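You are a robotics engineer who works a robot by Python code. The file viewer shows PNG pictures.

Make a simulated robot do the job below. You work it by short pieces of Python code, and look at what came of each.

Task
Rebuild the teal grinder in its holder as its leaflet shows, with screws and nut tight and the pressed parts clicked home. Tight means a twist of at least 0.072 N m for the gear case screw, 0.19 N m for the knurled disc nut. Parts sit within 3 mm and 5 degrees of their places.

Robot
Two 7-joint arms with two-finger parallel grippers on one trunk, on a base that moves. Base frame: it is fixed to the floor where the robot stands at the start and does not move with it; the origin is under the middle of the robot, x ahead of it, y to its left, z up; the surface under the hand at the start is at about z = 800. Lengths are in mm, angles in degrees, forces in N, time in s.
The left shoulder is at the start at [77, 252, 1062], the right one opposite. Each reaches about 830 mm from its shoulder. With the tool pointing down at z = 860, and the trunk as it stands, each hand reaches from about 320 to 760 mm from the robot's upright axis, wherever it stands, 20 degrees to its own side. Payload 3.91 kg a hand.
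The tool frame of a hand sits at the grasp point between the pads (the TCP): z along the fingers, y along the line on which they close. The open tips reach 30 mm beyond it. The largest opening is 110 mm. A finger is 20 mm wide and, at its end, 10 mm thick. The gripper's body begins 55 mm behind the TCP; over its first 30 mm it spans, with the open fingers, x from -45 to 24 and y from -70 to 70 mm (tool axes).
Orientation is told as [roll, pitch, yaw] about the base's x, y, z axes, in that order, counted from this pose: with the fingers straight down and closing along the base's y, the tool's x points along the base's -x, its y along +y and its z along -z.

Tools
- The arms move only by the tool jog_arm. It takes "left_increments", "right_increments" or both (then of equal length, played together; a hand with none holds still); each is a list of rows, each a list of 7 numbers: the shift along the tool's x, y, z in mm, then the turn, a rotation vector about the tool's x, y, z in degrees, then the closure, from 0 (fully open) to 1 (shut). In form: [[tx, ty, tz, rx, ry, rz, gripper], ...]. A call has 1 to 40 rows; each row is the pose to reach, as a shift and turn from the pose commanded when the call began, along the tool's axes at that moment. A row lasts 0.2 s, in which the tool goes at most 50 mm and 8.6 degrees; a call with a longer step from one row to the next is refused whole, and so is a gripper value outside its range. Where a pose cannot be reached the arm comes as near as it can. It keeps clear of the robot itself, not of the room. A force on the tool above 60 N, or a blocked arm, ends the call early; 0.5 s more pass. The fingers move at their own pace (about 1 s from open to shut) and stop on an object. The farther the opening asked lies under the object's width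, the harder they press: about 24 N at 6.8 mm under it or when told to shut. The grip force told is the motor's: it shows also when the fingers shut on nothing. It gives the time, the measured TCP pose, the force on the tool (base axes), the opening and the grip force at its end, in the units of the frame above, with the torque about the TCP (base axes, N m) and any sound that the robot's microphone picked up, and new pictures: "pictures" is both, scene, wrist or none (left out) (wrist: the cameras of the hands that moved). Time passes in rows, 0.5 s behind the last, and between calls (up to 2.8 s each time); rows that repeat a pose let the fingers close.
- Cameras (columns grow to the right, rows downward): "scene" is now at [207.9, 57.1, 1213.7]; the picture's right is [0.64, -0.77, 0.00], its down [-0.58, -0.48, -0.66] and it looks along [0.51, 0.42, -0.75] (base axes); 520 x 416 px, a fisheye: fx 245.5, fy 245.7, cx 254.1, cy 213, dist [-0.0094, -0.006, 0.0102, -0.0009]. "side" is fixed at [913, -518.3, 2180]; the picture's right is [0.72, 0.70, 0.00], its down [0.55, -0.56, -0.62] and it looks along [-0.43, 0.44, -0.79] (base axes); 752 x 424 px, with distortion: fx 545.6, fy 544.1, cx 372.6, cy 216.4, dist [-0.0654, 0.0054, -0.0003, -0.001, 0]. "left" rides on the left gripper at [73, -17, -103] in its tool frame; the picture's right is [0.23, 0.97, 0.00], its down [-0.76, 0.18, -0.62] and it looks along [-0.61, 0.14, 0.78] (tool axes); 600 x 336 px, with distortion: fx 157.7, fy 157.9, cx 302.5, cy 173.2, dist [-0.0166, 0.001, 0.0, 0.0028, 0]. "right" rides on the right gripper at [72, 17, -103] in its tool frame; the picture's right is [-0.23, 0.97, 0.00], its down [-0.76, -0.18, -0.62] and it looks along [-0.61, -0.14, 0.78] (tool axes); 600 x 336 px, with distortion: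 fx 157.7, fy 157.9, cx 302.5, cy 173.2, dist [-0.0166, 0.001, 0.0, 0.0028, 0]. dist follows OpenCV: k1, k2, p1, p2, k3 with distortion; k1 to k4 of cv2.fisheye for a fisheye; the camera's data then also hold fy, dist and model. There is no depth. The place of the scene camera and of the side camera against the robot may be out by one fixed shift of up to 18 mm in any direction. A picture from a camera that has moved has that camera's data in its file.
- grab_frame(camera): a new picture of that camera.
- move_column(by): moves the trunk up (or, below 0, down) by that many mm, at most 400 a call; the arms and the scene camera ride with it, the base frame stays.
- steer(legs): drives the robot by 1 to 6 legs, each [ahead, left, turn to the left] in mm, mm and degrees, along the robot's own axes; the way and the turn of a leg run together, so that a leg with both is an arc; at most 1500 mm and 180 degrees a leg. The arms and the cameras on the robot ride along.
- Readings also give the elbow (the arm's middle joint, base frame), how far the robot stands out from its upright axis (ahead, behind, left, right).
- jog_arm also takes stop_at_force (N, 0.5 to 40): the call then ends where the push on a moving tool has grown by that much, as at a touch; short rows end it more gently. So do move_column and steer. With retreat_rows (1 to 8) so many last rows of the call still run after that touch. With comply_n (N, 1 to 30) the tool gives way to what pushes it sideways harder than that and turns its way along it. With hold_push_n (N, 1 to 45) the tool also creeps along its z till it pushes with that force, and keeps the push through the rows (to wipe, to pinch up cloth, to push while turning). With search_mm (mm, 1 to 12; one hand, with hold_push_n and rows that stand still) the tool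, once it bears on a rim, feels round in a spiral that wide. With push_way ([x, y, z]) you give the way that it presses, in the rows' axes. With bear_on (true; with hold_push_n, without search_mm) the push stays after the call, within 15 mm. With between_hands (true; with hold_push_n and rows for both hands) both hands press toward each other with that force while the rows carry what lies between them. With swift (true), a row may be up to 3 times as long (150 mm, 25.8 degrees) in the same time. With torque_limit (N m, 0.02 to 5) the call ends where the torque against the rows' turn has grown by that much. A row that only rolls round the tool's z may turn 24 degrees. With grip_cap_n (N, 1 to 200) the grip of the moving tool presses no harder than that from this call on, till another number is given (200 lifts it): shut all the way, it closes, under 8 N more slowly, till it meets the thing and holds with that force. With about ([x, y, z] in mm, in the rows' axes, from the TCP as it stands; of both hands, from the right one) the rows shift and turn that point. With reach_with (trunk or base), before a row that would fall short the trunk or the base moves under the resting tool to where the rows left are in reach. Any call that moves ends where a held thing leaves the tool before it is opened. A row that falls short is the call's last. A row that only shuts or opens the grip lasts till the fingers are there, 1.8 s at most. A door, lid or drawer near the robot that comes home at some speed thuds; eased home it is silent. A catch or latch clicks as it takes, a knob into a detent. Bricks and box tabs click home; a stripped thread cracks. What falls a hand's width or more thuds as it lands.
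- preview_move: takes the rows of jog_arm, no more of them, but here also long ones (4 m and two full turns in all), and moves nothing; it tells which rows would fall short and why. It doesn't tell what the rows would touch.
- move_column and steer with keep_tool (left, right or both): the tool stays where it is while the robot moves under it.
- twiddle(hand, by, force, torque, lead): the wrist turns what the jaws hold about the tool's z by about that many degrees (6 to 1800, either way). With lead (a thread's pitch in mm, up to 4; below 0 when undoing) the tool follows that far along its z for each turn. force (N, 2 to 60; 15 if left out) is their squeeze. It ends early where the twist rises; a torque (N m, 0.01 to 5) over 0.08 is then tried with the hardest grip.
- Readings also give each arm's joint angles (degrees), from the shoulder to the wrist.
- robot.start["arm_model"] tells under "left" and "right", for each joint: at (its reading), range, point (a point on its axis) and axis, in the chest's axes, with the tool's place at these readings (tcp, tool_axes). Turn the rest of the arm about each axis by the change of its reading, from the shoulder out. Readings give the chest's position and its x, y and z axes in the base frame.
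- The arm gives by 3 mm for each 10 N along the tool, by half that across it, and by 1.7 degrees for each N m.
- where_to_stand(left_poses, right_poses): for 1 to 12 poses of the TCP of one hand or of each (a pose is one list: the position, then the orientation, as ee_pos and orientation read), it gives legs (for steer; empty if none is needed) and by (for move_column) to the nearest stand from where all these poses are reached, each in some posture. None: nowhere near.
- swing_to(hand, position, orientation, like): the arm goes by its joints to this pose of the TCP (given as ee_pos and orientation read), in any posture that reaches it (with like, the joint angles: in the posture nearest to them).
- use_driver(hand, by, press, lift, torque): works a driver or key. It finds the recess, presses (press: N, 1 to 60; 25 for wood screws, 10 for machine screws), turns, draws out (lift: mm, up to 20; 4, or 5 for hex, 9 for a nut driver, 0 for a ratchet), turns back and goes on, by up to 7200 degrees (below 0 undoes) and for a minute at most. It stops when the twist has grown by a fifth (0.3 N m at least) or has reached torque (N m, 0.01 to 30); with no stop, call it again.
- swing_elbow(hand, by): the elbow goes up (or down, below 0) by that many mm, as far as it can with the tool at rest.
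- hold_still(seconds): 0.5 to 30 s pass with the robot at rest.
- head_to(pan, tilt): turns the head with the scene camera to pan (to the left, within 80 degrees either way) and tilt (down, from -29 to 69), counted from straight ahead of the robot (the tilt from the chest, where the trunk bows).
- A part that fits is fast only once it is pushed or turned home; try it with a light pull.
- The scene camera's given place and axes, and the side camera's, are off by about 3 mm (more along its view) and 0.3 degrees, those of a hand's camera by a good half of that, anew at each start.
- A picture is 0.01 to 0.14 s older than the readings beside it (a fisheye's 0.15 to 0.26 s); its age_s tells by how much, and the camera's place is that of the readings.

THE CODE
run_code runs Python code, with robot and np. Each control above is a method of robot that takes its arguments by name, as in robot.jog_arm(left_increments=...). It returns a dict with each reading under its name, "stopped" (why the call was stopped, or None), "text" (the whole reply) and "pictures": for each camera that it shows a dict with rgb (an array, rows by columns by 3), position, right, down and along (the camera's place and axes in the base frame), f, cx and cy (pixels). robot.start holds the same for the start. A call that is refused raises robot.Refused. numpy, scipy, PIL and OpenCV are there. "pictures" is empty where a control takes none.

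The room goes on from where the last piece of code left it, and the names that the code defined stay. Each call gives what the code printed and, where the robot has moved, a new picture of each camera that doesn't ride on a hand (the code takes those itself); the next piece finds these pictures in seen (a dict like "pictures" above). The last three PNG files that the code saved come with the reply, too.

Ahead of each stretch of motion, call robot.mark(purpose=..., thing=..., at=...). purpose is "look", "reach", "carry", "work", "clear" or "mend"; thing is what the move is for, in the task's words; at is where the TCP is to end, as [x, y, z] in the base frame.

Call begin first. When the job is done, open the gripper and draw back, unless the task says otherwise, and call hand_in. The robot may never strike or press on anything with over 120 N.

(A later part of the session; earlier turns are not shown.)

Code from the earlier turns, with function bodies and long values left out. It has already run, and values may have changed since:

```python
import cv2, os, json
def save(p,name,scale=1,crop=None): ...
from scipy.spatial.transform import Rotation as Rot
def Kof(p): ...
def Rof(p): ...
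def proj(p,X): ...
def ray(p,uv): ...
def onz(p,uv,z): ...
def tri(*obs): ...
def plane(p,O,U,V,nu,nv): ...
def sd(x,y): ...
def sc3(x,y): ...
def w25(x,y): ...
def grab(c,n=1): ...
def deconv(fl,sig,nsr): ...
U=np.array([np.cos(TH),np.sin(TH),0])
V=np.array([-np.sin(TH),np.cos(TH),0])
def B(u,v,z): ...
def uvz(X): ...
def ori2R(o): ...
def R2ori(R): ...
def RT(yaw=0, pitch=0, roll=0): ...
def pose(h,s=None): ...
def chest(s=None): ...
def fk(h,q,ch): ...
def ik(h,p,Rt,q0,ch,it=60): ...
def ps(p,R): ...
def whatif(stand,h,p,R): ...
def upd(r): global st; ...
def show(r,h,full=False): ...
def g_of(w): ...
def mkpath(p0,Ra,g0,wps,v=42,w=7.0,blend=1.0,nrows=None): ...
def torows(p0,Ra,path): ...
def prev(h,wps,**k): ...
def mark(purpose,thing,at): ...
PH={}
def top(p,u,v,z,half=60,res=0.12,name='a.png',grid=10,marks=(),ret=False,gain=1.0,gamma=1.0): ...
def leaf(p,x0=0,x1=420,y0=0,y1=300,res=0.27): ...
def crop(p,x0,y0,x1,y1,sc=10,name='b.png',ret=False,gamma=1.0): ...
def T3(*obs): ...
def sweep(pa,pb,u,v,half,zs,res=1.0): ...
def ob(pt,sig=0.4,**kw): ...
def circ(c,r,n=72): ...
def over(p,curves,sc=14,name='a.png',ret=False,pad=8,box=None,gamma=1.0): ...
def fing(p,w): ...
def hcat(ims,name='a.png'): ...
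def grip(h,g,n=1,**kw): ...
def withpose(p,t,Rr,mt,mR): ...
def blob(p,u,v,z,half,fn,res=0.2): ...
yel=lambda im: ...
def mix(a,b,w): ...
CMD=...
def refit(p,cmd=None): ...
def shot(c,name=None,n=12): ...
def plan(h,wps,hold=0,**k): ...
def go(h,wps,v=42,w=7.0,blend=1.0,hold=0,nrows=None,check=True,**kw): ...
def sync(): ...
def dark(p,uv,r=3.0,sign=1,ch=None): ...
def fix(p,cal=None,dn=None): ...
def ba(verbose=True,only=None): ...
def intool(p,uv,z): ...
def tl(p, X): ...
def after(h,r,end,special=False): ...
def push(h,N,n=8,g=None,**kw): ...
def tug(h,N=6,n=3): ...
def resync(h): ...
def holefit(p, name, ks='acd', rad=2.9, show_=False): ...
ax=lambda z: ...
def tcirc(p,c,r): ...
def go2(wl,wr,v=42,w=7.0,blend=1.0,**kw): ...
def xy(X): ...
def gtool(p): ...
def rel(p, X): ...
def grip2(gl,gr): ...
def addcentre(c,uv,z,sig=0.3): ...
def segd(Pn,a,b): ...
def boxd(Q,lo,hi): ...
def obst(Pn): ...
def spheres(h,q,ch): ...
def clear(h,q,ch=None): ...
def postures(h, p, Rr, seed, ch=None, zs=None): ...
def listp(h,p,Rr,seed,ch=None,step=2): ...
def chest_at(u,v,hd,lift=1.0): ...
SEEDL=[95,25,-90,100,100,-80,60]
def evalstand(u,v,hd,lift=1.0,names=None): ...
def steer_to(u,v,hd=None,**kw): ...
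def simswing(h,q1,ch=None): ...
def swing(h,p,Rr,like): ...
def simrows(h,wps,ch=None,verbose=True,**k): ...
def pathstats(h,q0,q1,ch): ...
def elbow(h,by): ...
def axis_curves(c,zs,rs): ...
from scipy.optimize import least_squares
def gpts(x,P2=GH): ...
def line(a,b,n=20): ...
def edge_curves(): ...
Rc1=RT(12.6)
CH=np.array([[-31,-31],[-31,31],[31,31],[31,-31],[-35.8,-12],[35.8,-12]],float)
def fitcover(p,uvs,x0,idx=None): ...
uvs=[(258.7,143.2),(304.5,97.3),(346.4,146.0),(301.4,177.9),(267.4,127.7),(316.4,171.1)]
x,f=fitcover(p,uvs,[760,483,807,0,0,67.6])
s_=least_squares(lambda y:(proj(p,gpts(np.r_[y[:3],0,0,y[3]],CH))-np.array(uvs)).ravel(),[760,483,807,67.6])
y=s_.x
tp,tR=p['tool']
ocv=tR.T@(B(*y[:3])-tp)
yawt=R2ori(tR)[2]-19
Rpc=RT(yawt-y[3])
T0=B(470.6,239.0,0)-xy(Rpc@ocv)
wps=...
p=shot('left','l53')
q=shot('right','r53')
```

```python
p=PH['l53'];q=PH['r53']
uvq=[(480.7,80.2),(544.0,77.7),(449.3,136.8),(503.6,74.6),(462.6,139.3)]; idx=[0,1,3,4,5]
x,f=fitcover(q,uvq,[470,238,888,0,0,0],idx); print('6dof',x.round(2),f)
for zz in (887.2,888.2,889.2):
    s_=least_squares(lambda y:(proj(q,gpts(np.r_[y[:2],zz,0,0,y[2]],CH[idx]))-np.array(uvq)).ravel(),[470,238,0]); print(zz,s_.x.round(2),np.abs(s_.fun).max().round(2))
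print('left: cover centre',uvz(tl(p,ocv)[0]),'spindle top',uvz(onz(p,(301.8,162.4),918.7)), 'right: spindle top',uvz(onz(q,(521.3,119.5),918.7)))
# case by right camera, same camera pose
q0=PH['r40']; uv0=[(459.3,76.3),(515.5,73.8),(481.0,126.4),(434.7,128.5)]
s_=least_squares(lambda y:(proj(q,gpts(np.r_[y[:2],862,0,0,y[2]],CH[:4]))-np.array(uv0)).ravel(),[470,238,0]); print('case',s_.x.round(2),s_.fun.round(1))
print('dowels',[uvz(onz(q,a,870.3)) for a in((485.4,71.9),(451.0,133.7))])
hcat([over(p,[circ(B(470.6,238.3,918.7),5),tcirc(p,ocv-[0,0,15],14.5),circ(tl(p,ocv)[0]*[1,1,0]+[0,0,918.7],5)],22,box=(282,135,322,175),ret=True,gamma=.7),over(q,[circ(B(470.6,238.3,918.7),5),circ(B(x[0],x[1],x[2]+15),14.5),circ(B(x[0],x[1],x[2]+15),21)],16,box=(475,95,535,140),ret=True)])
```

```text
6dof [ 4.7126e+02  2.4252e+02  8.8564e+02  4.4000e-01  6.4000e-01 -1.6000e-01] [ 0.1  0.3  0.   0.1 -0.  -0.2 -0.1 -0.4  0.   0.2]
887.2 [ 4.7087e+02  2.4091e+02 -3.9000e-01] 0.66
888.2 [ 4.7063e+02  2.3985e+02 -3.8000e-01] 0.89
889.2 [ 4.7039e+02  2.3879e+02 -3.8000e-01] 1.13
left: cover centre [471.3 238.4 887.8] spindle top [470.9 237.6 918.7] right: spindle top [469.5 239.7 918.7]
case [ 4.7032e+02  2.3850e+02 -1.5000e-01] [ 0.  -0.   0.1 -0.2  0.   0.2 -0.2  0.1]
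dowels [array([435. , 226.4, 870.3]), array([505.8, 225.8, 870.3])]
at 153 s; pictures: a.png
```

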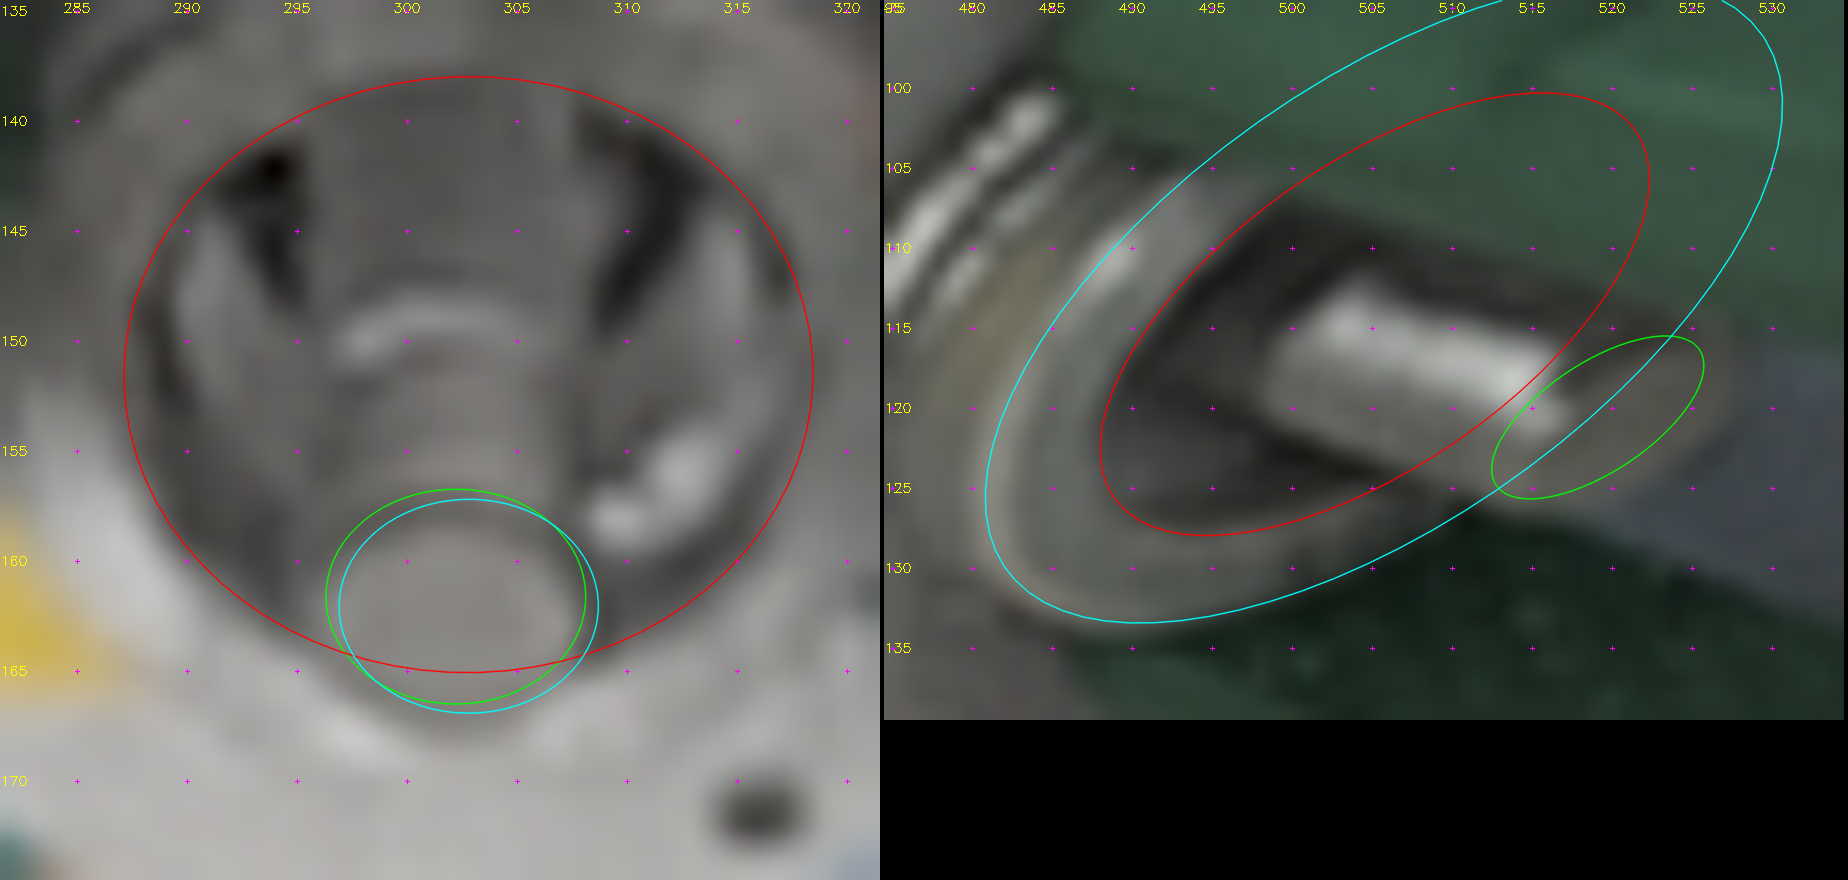

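```python
pc,Rc=CMD['left']; u0=uvz(pc); print(u0)
Rc=Rot.from_euler('z',0.2,degrees=True).as_matrix()@Rc
t=B(u0[0]-0.5,u0[1]-0.4,0)
r=go('left',[(t+[0,0,918],Rc,1.0),(t+[0,0,904],Rc,1.0)],v=3,stop_at_force=7,blend=0)
p=shot('left','l54'); q=shot('right','r54')
hcat([crop(p,235,70,375,205,7,ret=True),crop(q,420,55,560,165,7,ret=True,gamma=.7)],'b.png')
```

```text
[471.1 238.9 924.2]
t=155.6 stopped=stopped in row 9 (left hand): the force on the tool changed by as much as was asked; the commanded pose now lies on the row's line, as far along as the tool got left: uvz=[471.  239.9 907.2] rpy(bench)=[ -0.   -0.1 -56.1] F=[-0.5 -0.   0.7] T=[0.04, -0.01, -0.05] w=40.9 gf=23.8 q=[107.9, 39.9, -124.7, 136.6, 67.3, -66.2, 63.6] elbow=[ 582.4  491.6 1232.4]
   | left joints allow a turn about the tool's z of: [240.0, -120.0]
   | stopped in row 9 (left hand): the force on the tool changed by as much as was asked; the commanded pose now lies on the row's line, as far along as the tool got
    err [0.4 1.4 3.2] [-0.06 -0.08  0.  ] 9 rows
at 156 s; pictures: scene, side, b.png
```

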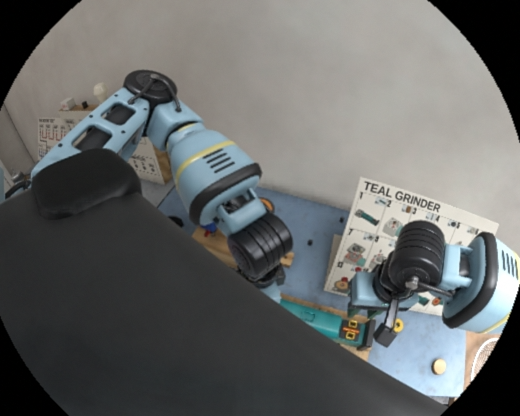

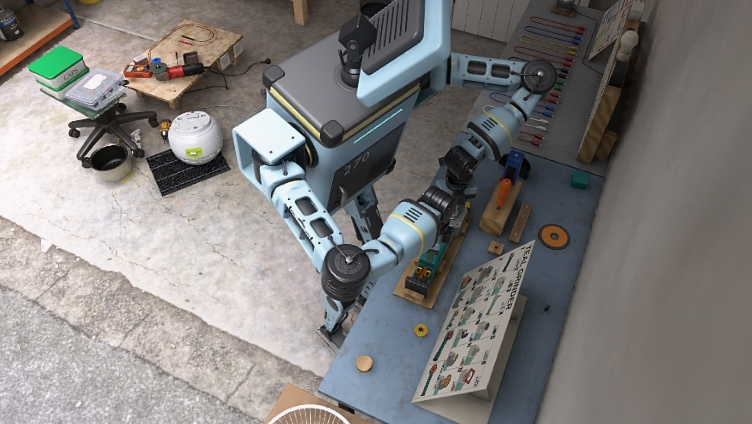

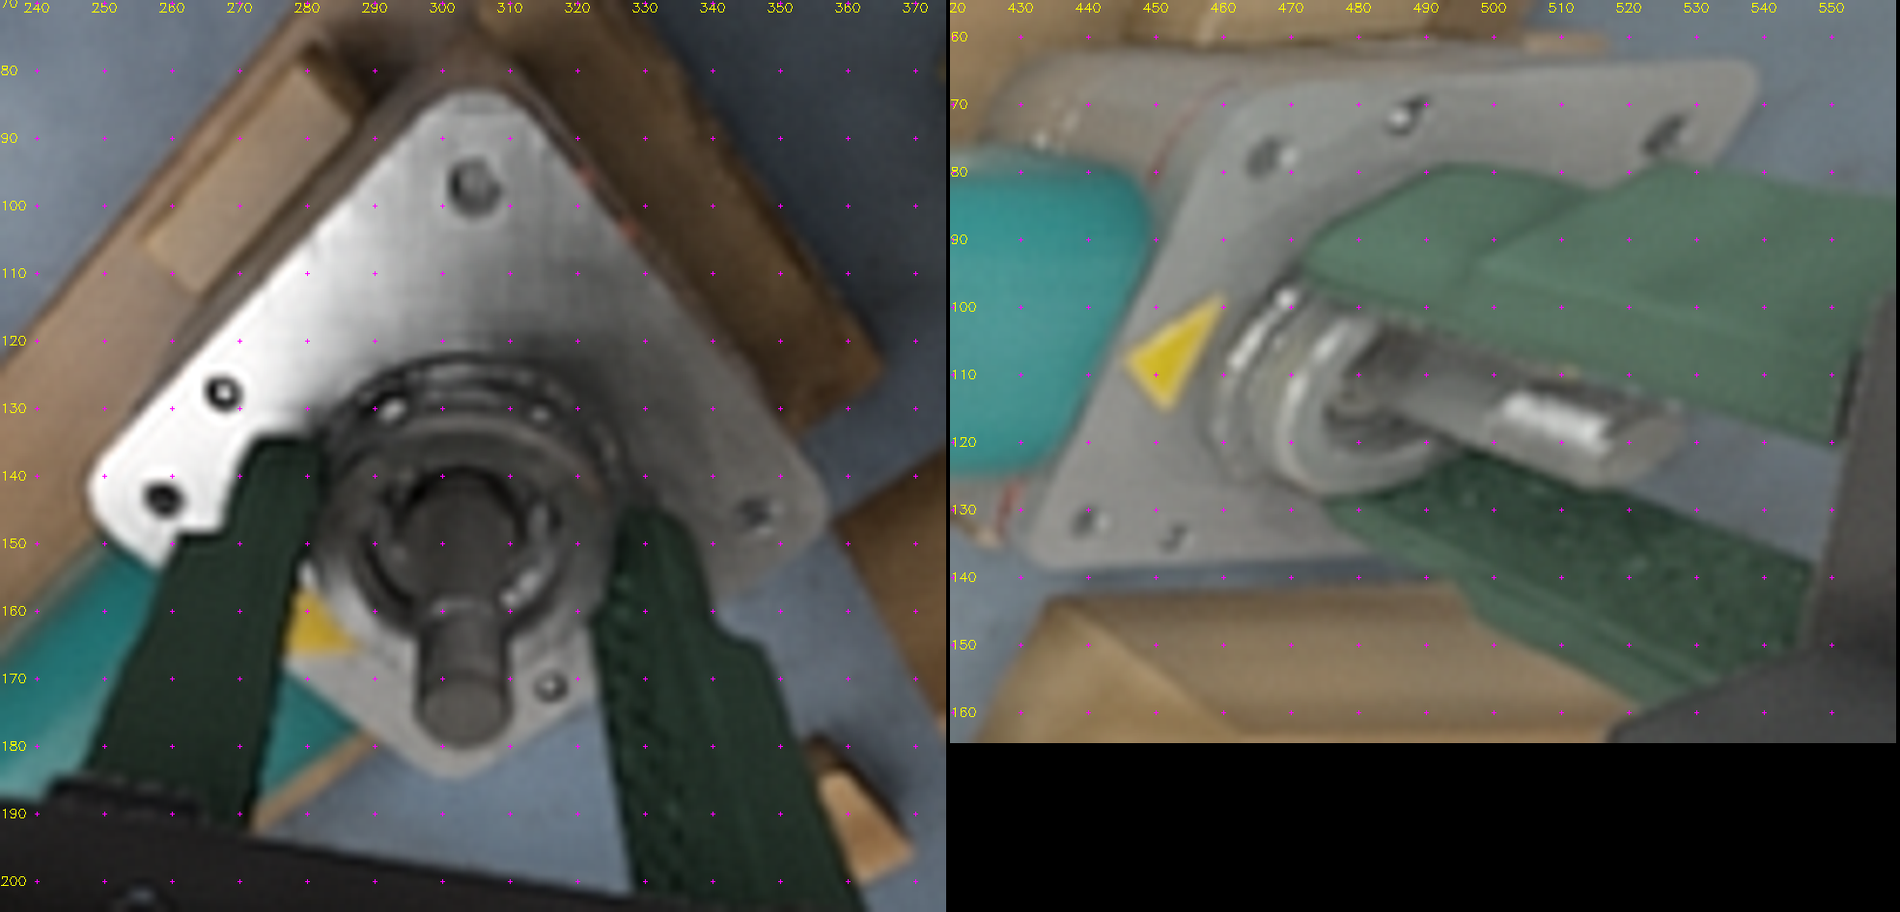

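```python
s=shot('scene','s54')
cands=[]
for k,ph in PH.items():
    try:
        X=np.array([B(595,407,1025),B(595,407,950),B(595,407,880)]); uv=proj(ph,X); H,W=ph['rgb'].shape[:2]
        d=(X-ph['position'])@ph['along']
        ins=((uv[:,0]>0)&(uv[:,0]<W)&(uv[:,1]>0)&(uv[:,1]<H)&(d>0))
        if ins.any(): cands.append((k,int(np.linalg.norm(X[1]-ph['position'])),ins.astype(int).tolist(),uv.round(0).astype(int).tolist(),uvz(ph['position']).round(0).tolist()))
    except Exception as e: pass
for c in cands: print(c)
```

```text
code112:8: RuntimeWarning: invalid value encountered in cast
  if ins.any(): cands.append((k,int(np.linalg.norm(X[1]-ph['position'])),ins.astype(int).tolist(),uv.round(0).astype(int).tolist(),uvz(ph['position']).round(0).tolist()))
('scene0', 620, [1, 1, 1], [[136, 95], [143, 123], [150, 146]], [219.0, -17.0, 1202.0])
('side0', 1708, [1, 1, 1], [[516, 155], [511, 172], [506, 187]], [691.0, -788.0, 2167.0])
('left0', 366, [1, 1, 1], [[375, 205], [363, 178], [354, 160]], [360.0, 299.0, 1210.0])
('s1', 620, [1, 1, 1], [[136, 95], [143, 123], [150, 146]], [219.0, -18.0, 1201.0])
('d1', 1708, [1, 1, 1], [[516, 155], [511, 172], [506, 187]], [691.0, -788.0, 2167.0])
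('s2', 619, [1, 1, 1], [[135, 95], [143, 122], [150, 146]], [219.0, -18.0, 1200.0])
('d2', 1708, [1, 1, 1], [[516, 155], [511, 172], [506, 187]], [691.0, -788.0, 2167.0])
('r5', 640, [0, 1, 1], [[398, 343], [386, 306], [377, 278]], [273.0, -135.0, 1064.0])
('s5', 620, [1, 1, 1], [[136, 95], [143, 123], [150, 146]], [219.0, -18.0, 1201.0])
('r6', 338, [1, 1, 1], [[378, 323], [363, 266], [353, 230]], [417.0, 143.0, 1064.0])
('l6', 321, [1, 1, 1], [[185, 150], [210, 128], [226, 114]], [504.0, 577.0, 1208.0])
('s6', 372, [1, 1, 1], [[211, 144], [216, 186], [221, 216]], [363.0, 260.0, 1201.0])
('r7', 287, [0, 1, 1], [[343, 390], [333, 302], [327, 252]], [415.0, 190.0, 1010.0])
('r8', 283, [0, 1, 1], [[352, 450], [337, 335], [330, 273]], [416.0, 189.0, 975.0])
('r9', 282, [0, 0, 1], [[353, 458], [338, 339], [330, 275]], [416.0, 189.0, 972.0])
('r10', 281, [0, 0, 1], [[353, 459], [338, 339], [330, 275]], [416.0, 190.0, 972.0])
('r11', 283, [0, 1, 1], [[353, 447], [338, 333], [330, 272]], [416.0, 189.0, 976.0])
('r12', 282, [0, 0, 1], [[352, 459], [338, 339], [330, 276]], [416.0, 190.0, 972.0])
('r13', 285, [0, 1, 1], [[348, 427], [336, 323], [329, 266]], [415.0, 189.0, 987.0])
('r14', 284, [0, 1, 1], [[349, 438], [336, 328], [329, 269]], [415.0, 189.0, 983.0])
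('r15', 285, [0, 1, 1], [[348, 434], [335, 326], [329, 268]], [414.0, 189.0, 982.0])
('r16', 284, [0, 0, 1], [[352, 454], [338, 337], [330, 275]], [415.0, 188.0, 975.0])
('r17', 284, [0, 1, 1], [[351, 445], [337, 332], [330, 272]], [415.0, 188.0, 979.0])
('r18', 287, [0, 1, 1], [[347, 410], [335, 314], [328, 260]], [415.0, 188.0, 997.0])
('l18', 321, [1, 1, 1], [[186, 151], [211, 128], [226, 115]], [503.0, 575.0, 1209.0])
('r19', 285, [0, 0, 1], [[352, 453], [338, 337], [330, 275]], [414.0, 187.0, 973.0])
('r20', 285, [0, 1, 1], [[353, 447], [338, 334], [330, 273]], [415.0, 187.0, 977.0])
('r21', 286, [0, 1, 1], [[348, 435], [336, 327], [329, 269]], [414.0, 187.0, 982.0])
('r22', 202, [0, 0, 1], [[417470, 104798], [718, 176], [540, 121]], [558.0, 216.0, 1005.0])
('s22', 372, [1, 1, 1], [[211, 144], [217, 186], [222, 216]], [362.0, 260.0, 1201.0])
('d22', 1708, [1, 1, 1], [[516, 155], [511, 172], [506, 187]], [691.0, -788.0, 2167.0])
('r23', 196, [0, 0, 1], [[-9223372036854775808, -9223372036854775808], [917, 236], [582, 138]], [556.0, 216.0, 977.0])
('r24', 292, [0, 1, 1], [[387, 346], [367, 273], [355, 231]], [404.0, 205.0, 1040.0])
('l24', 323, [1, 1, 1], [[186, 151], [211, 128], [226, 115]], [503.0, 576.0, 1210.0])
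('r25', 282, [0, 1, 1], [[400, 399], [374, 303], [359, 250]], [405.0, 206.0, 1005.0])
('l25', 322, [1, 1, 1], [[186, 151], [211, 128], [226, 115]], [503.0, 575.0, 1209.0])
('r26', 282, [0, 1, 1], [[401, 400], [374, 303], [359, 250]], [405.0, 205.0, 1005.0])
('r30', 304, [1, 1, 1], [[391, 303], [372, 246], [360, 211]], [401.0, 210.0, 1076.0])
('l30', 236, [1, 1, 1], [[208, 203], [233, 161], [247, 138]], [468.0, 495.0, 1130.0])
('s30', 378, [1, 1, 1], [[213, 148], [218, 188], [222, 217]], [360.0, 260.0, 1208.0])
('r31', 280, [0, 1, 1], [[429, 412], [393, 307], [374, 251]], [401.0, 209.0, 996.0])
('l31', 237, [1, 1, 1], [[208, 202], [233, 160], [247, 137]], [468.0, 495.0, 1130.0])
('r32', 279, [0, 1, 1], [[432, 423], [394, 313], [375, 255]], [402.0, 210.0, 992.0])
('l32', 237, [1, 1, 1], [[209, 204], [233, 162], [247, 138]], [465.0, 495.0, 1129.0])
('r33', 280, [0, 1, 1], [[428, 418], [392, 310], [373, 253]], [401.0, 209.0, 992.0])
('r34', 435, [0, 1, 1], [[719, 290], [599, 220], [538, 184]], [404.0, 34.0, 1069.0])
('d34', 1708, [1, 1, 1], [[516, 155], [511, 172], [506, 187]], [691.0, -788.0, 2167.0])
('l35', 246, [0, 1, 1], [[769, 213], [558, 138], [483, 111]], [414.0, 288.0, 1067.0])
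('r35', 434, [0, 0, 1], [[730, 289], [604, 219], [541, 182]], [405.0, 34.0, 1069.0])
('l36', 240, [0, 1, 1], [[863, 240], [578, 145], [493, 114]], [414.0, 289.0, 1055.0])
('r36', 434, [0, 0, 1], [[728, 289], [603, 219], [541, 182]], [405.0, 35.0, 1069.0])
('l37', 223, [0, 0, 1], [[23255, 6044], [708, 185], [547, 129]], [412.0, 291.0, 1006.0])
('r37', 434, [0, 0, 1], [[728, 289], [603, 219], [541, 182]], [405.0, 35.0, 1069.0])
('l38', 228, [0, 0, 1], [[2615, 724], [650, 179], [525, 131]], [412.0, 288.0, 1019.0])
('r38', 434, [0, 0, 1], [[728, 289], [603, 219], [541, 182]], [405.0, 35.0, 1069.0])
('r39', 434, [0, 0, 1], [[729, 289], [604, 219], [541, 182]], [405.0, 35.0, 1069.0])
('s39', 580, [1, 1, 1], [[204, 193], [209, 216], [213, 233]], [288.0, 180.0, 1387.0])
('d39', 1708, [1, 1, 1], [[516, 155], [511, 172], [506, 187]], [691.0, -788.0, 2167.0])
('r40', 434, [0, 0, 1], [[727, 289], [603, 219], [541, 182]], [405.0, 35.0, 1069.0])
('r43', 434, [0, 0, 1], [[727, 289], [603, 219], [541, 183]], [405.0, 35.0, 1069.0])
('r44', 434, [0, 0, 1], [[728, 290], [604, 219], [541, 183]], [405.0, 35.0, 1069.0])
('r45', 434, [0, 0, 1], [[728, 290], [603, 219], [541, 183]], [405.0, 35.0, 1069.0])
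('r46', 434, [0, 0, 1], [[728, 290], [603, 219], [541, 183]], [405.0, 35.0, 1069.0])
('r47', 434, [0, 0, 1], [[727, 289], [603, 219], [541, 183]], [405.0, 34.0, 1069.0])
('r48', 434, [0, 0, 1], [[728, 290], [603, 219], [541, 183]], [405.0, 35.0, 1069.0])
('r49', 434, [0, 0, 1], [[727, 289], [603, 219], [541, 183]], [405.0, 35.0, 1069.0])
('l52', 248, [0, 1, 1], [[741, 196], [549, 131], [479, 106]], [414.0, 291.0, 1074.0])
('r52', 434, [0, 0, 1], [[727, 289], [603, 219], [541, 183]], [405.0, 35.0, 1069.0])
('l53', 228, [0, 0, 1], [[1960, 466], [639, 157], [520, 117]], [415.0, 290.0, 1029.0])
('r53', 434, [0, 0, 1], [[728, 290], [604, 219], [541, 183]], [405.0, 35.0, 1069.0])
('l54', 222, [0, 0, 1], [[9606, 2378], [685, 177], [537, 126]], [415.0, 291.0, 1012.0])
('r54', 434, [0, 0, 1], [[728, 290], [603, 219], [541, 183]], [405.0, 35.0, 1069.0])
('s54', 577, [1, 1, 1], [[204, 193], [208, 216], [212, 233]], [290.0, 179.0, 1385.0])
at 156 s; pictures: none, as the robot has not moved
```

```python
def vert(p,u,v,z0,z1,half,res=0.25,dirn=None,gamma=.7,grid=True):
    c=B(u,v,0); d=xy(c-p['position']) if dirn is None else B(np.cos(np.radians(dirn)),np.sin(np.radians(dirn)),0); d/=np.linalg.norm(d)
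    rt=np.array([d[1],-d[0],0]); n=int(2*half/res); m=int((z1-z0)/res)
    im=plane(p,c-rt*half+[0,0,z1],rt*res,np.array([0,0,-res]),n,m); im=(255*(im/255.)**gamma).astype(np.uint8).copy()
    if grid:
        for z in range(int(np.ceil(z0/10))*10,int(z1)+1,10):
            y=int((z1-z)/res); cv2.putText(im,str(z),(0,y+4),0,0.4,(255,255,0),1)
            for x in range(-int(half//10)*10,int(half)+1,10): cv2.drawMarker(im,(int((x+half)/res),y),(255,0,255),0,7 if x==0 else 3,1)
    cv2.putText(im,f"look {np.degrees(np.arctan2(d@V,d@U)):.0f}",(40,14),0,0.5,(255,255,255),1)
    return im
hcat([vert(PH[k],595,407,850,1060,50,0.22) for k in('r30','r6','l30','l32')],'a.png')
hcat([vert(PH[k],595,407,850,1060,50,0.22) for k in('left0','l52','l35','l6')],'b.png')
hcat([vert(PH[k],595,407,850,1060,50,0.22) for k in('s22','r25','r22','d22')],'c.png')
```

```text
at 156 s; pictures: a.png, b.png, c.png
```

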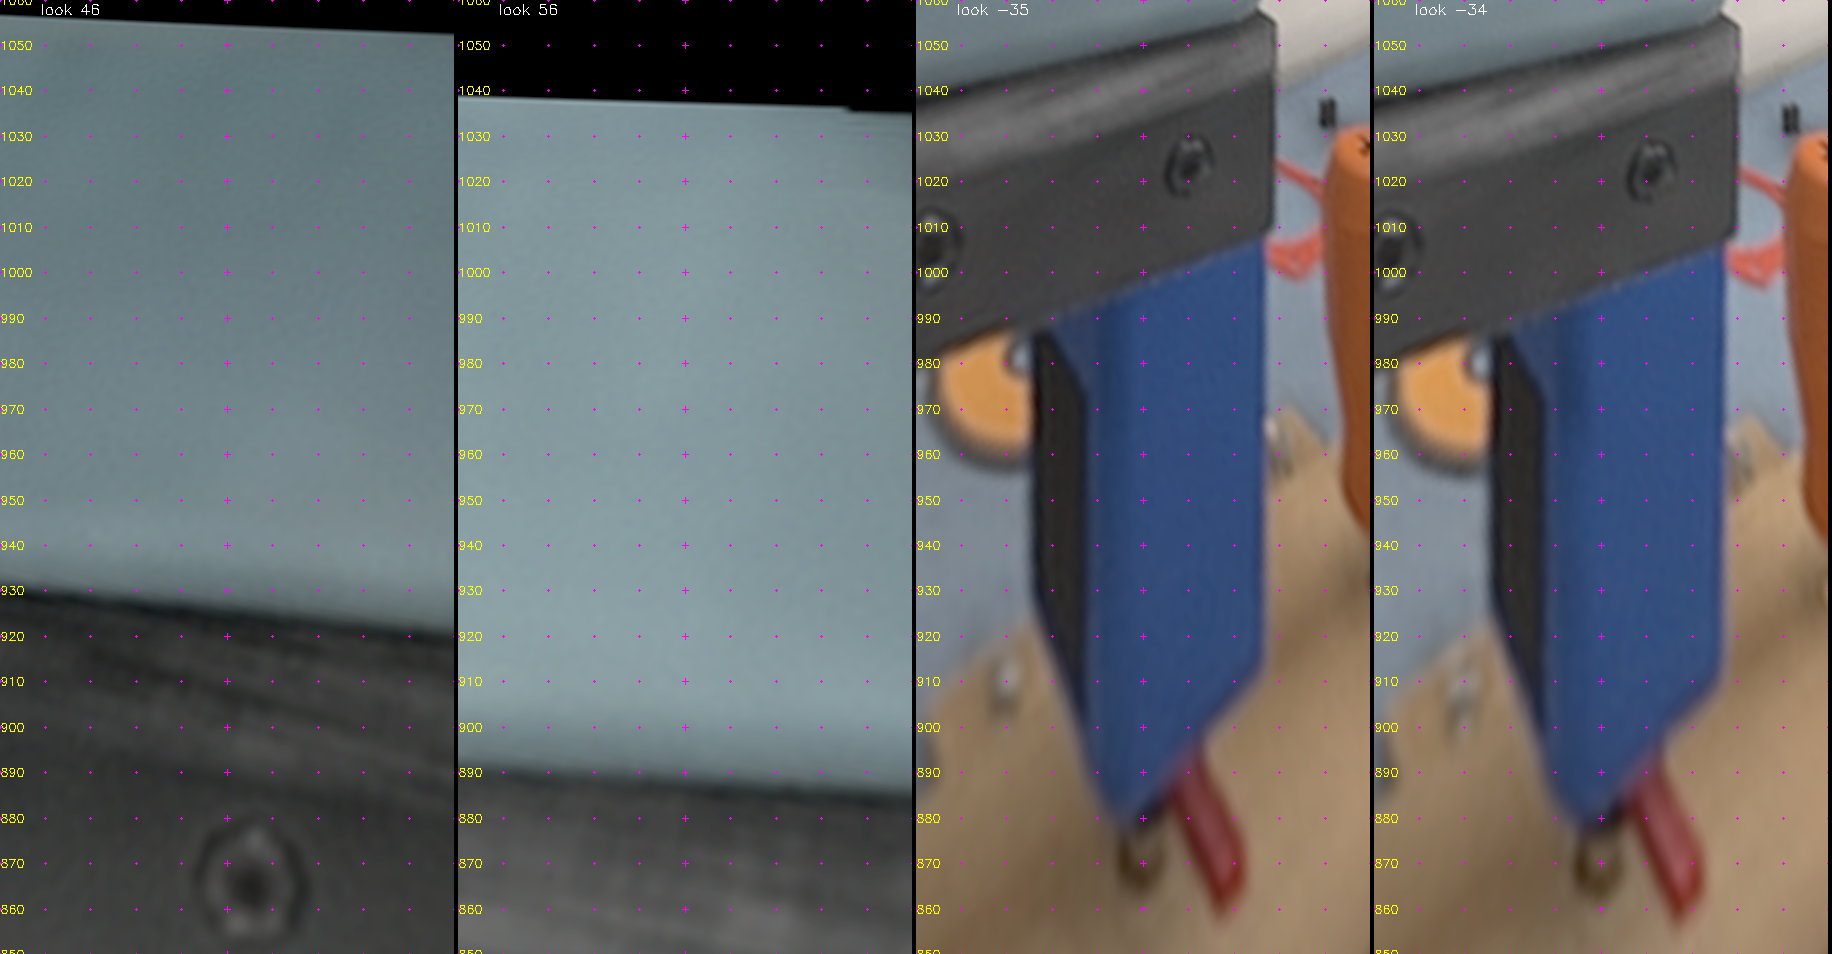

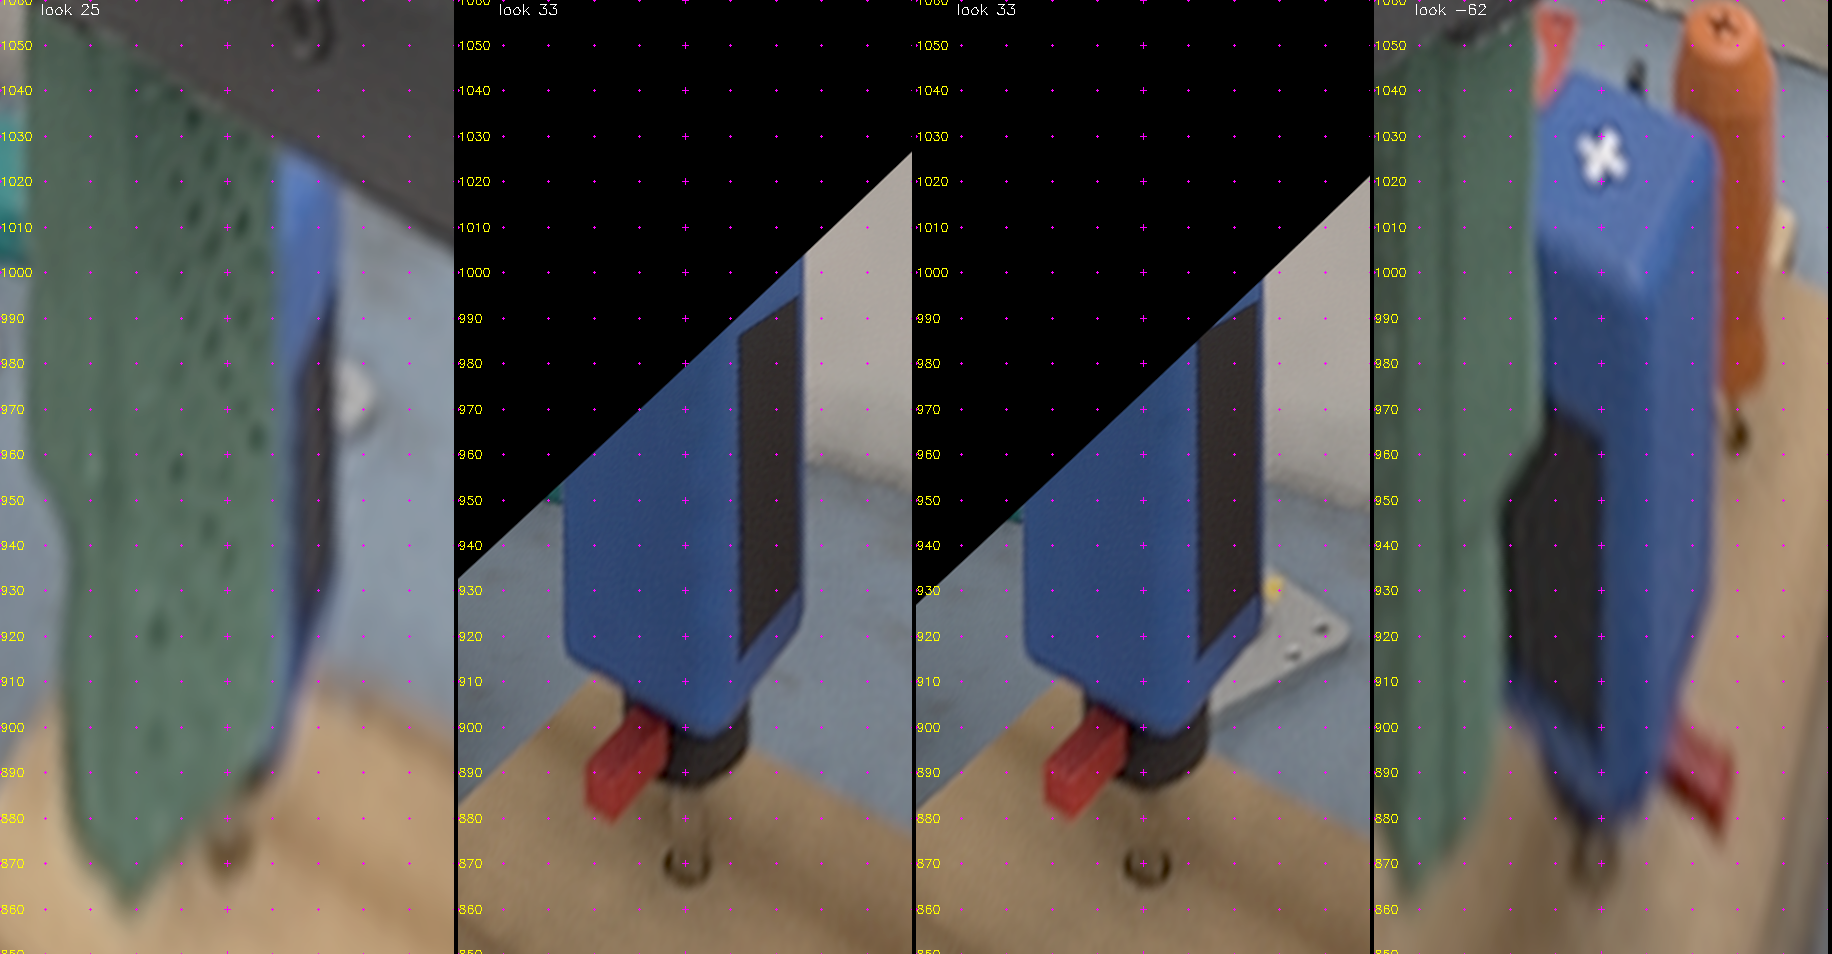

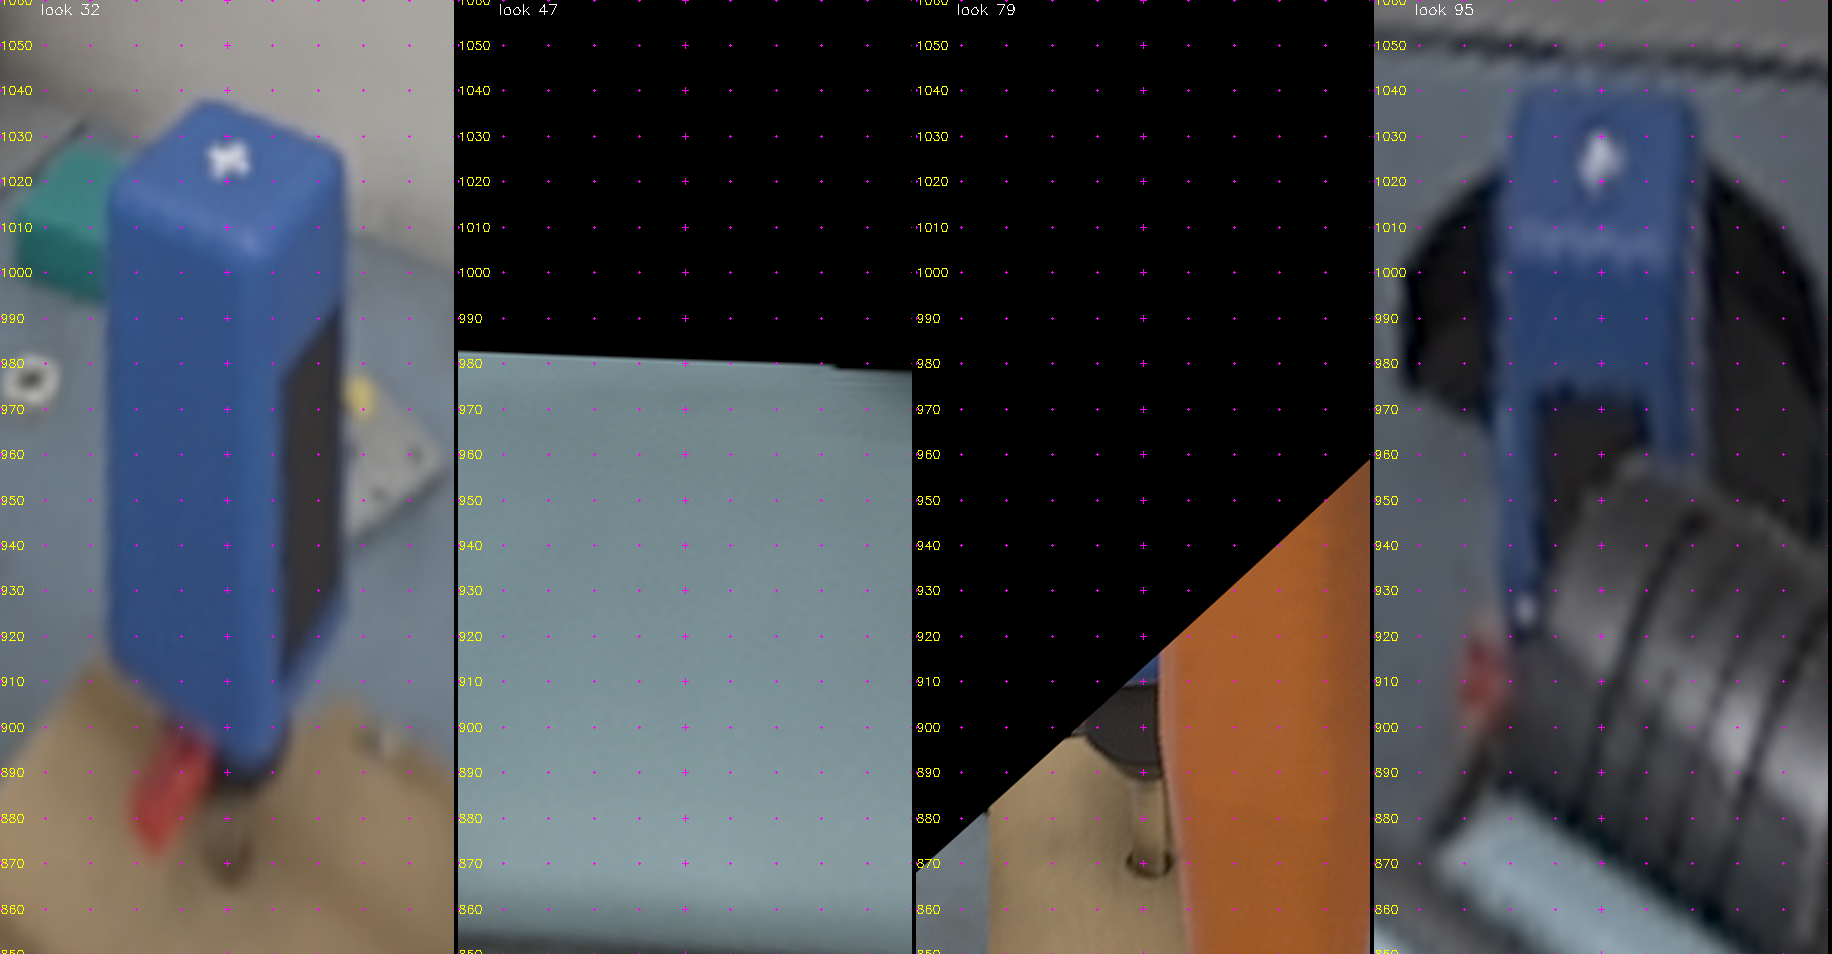

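```python
hcat([crop(PH['l40'],450,70,550,170,9,ret=True),crop(PH['l42'],490,70,600,180,9,ret=True)],'a.png')
hcat([crop(PH['l27'],0,80,130,135,9,ret=True),crop(PH['r22'],440,130,600,260,4,ret=True)],'b.png')
print(SEEDL)
```

```text
[95, 25, -90, 100, 100, -80, 60]
at 156 s; pictures: a.png, b.png
```

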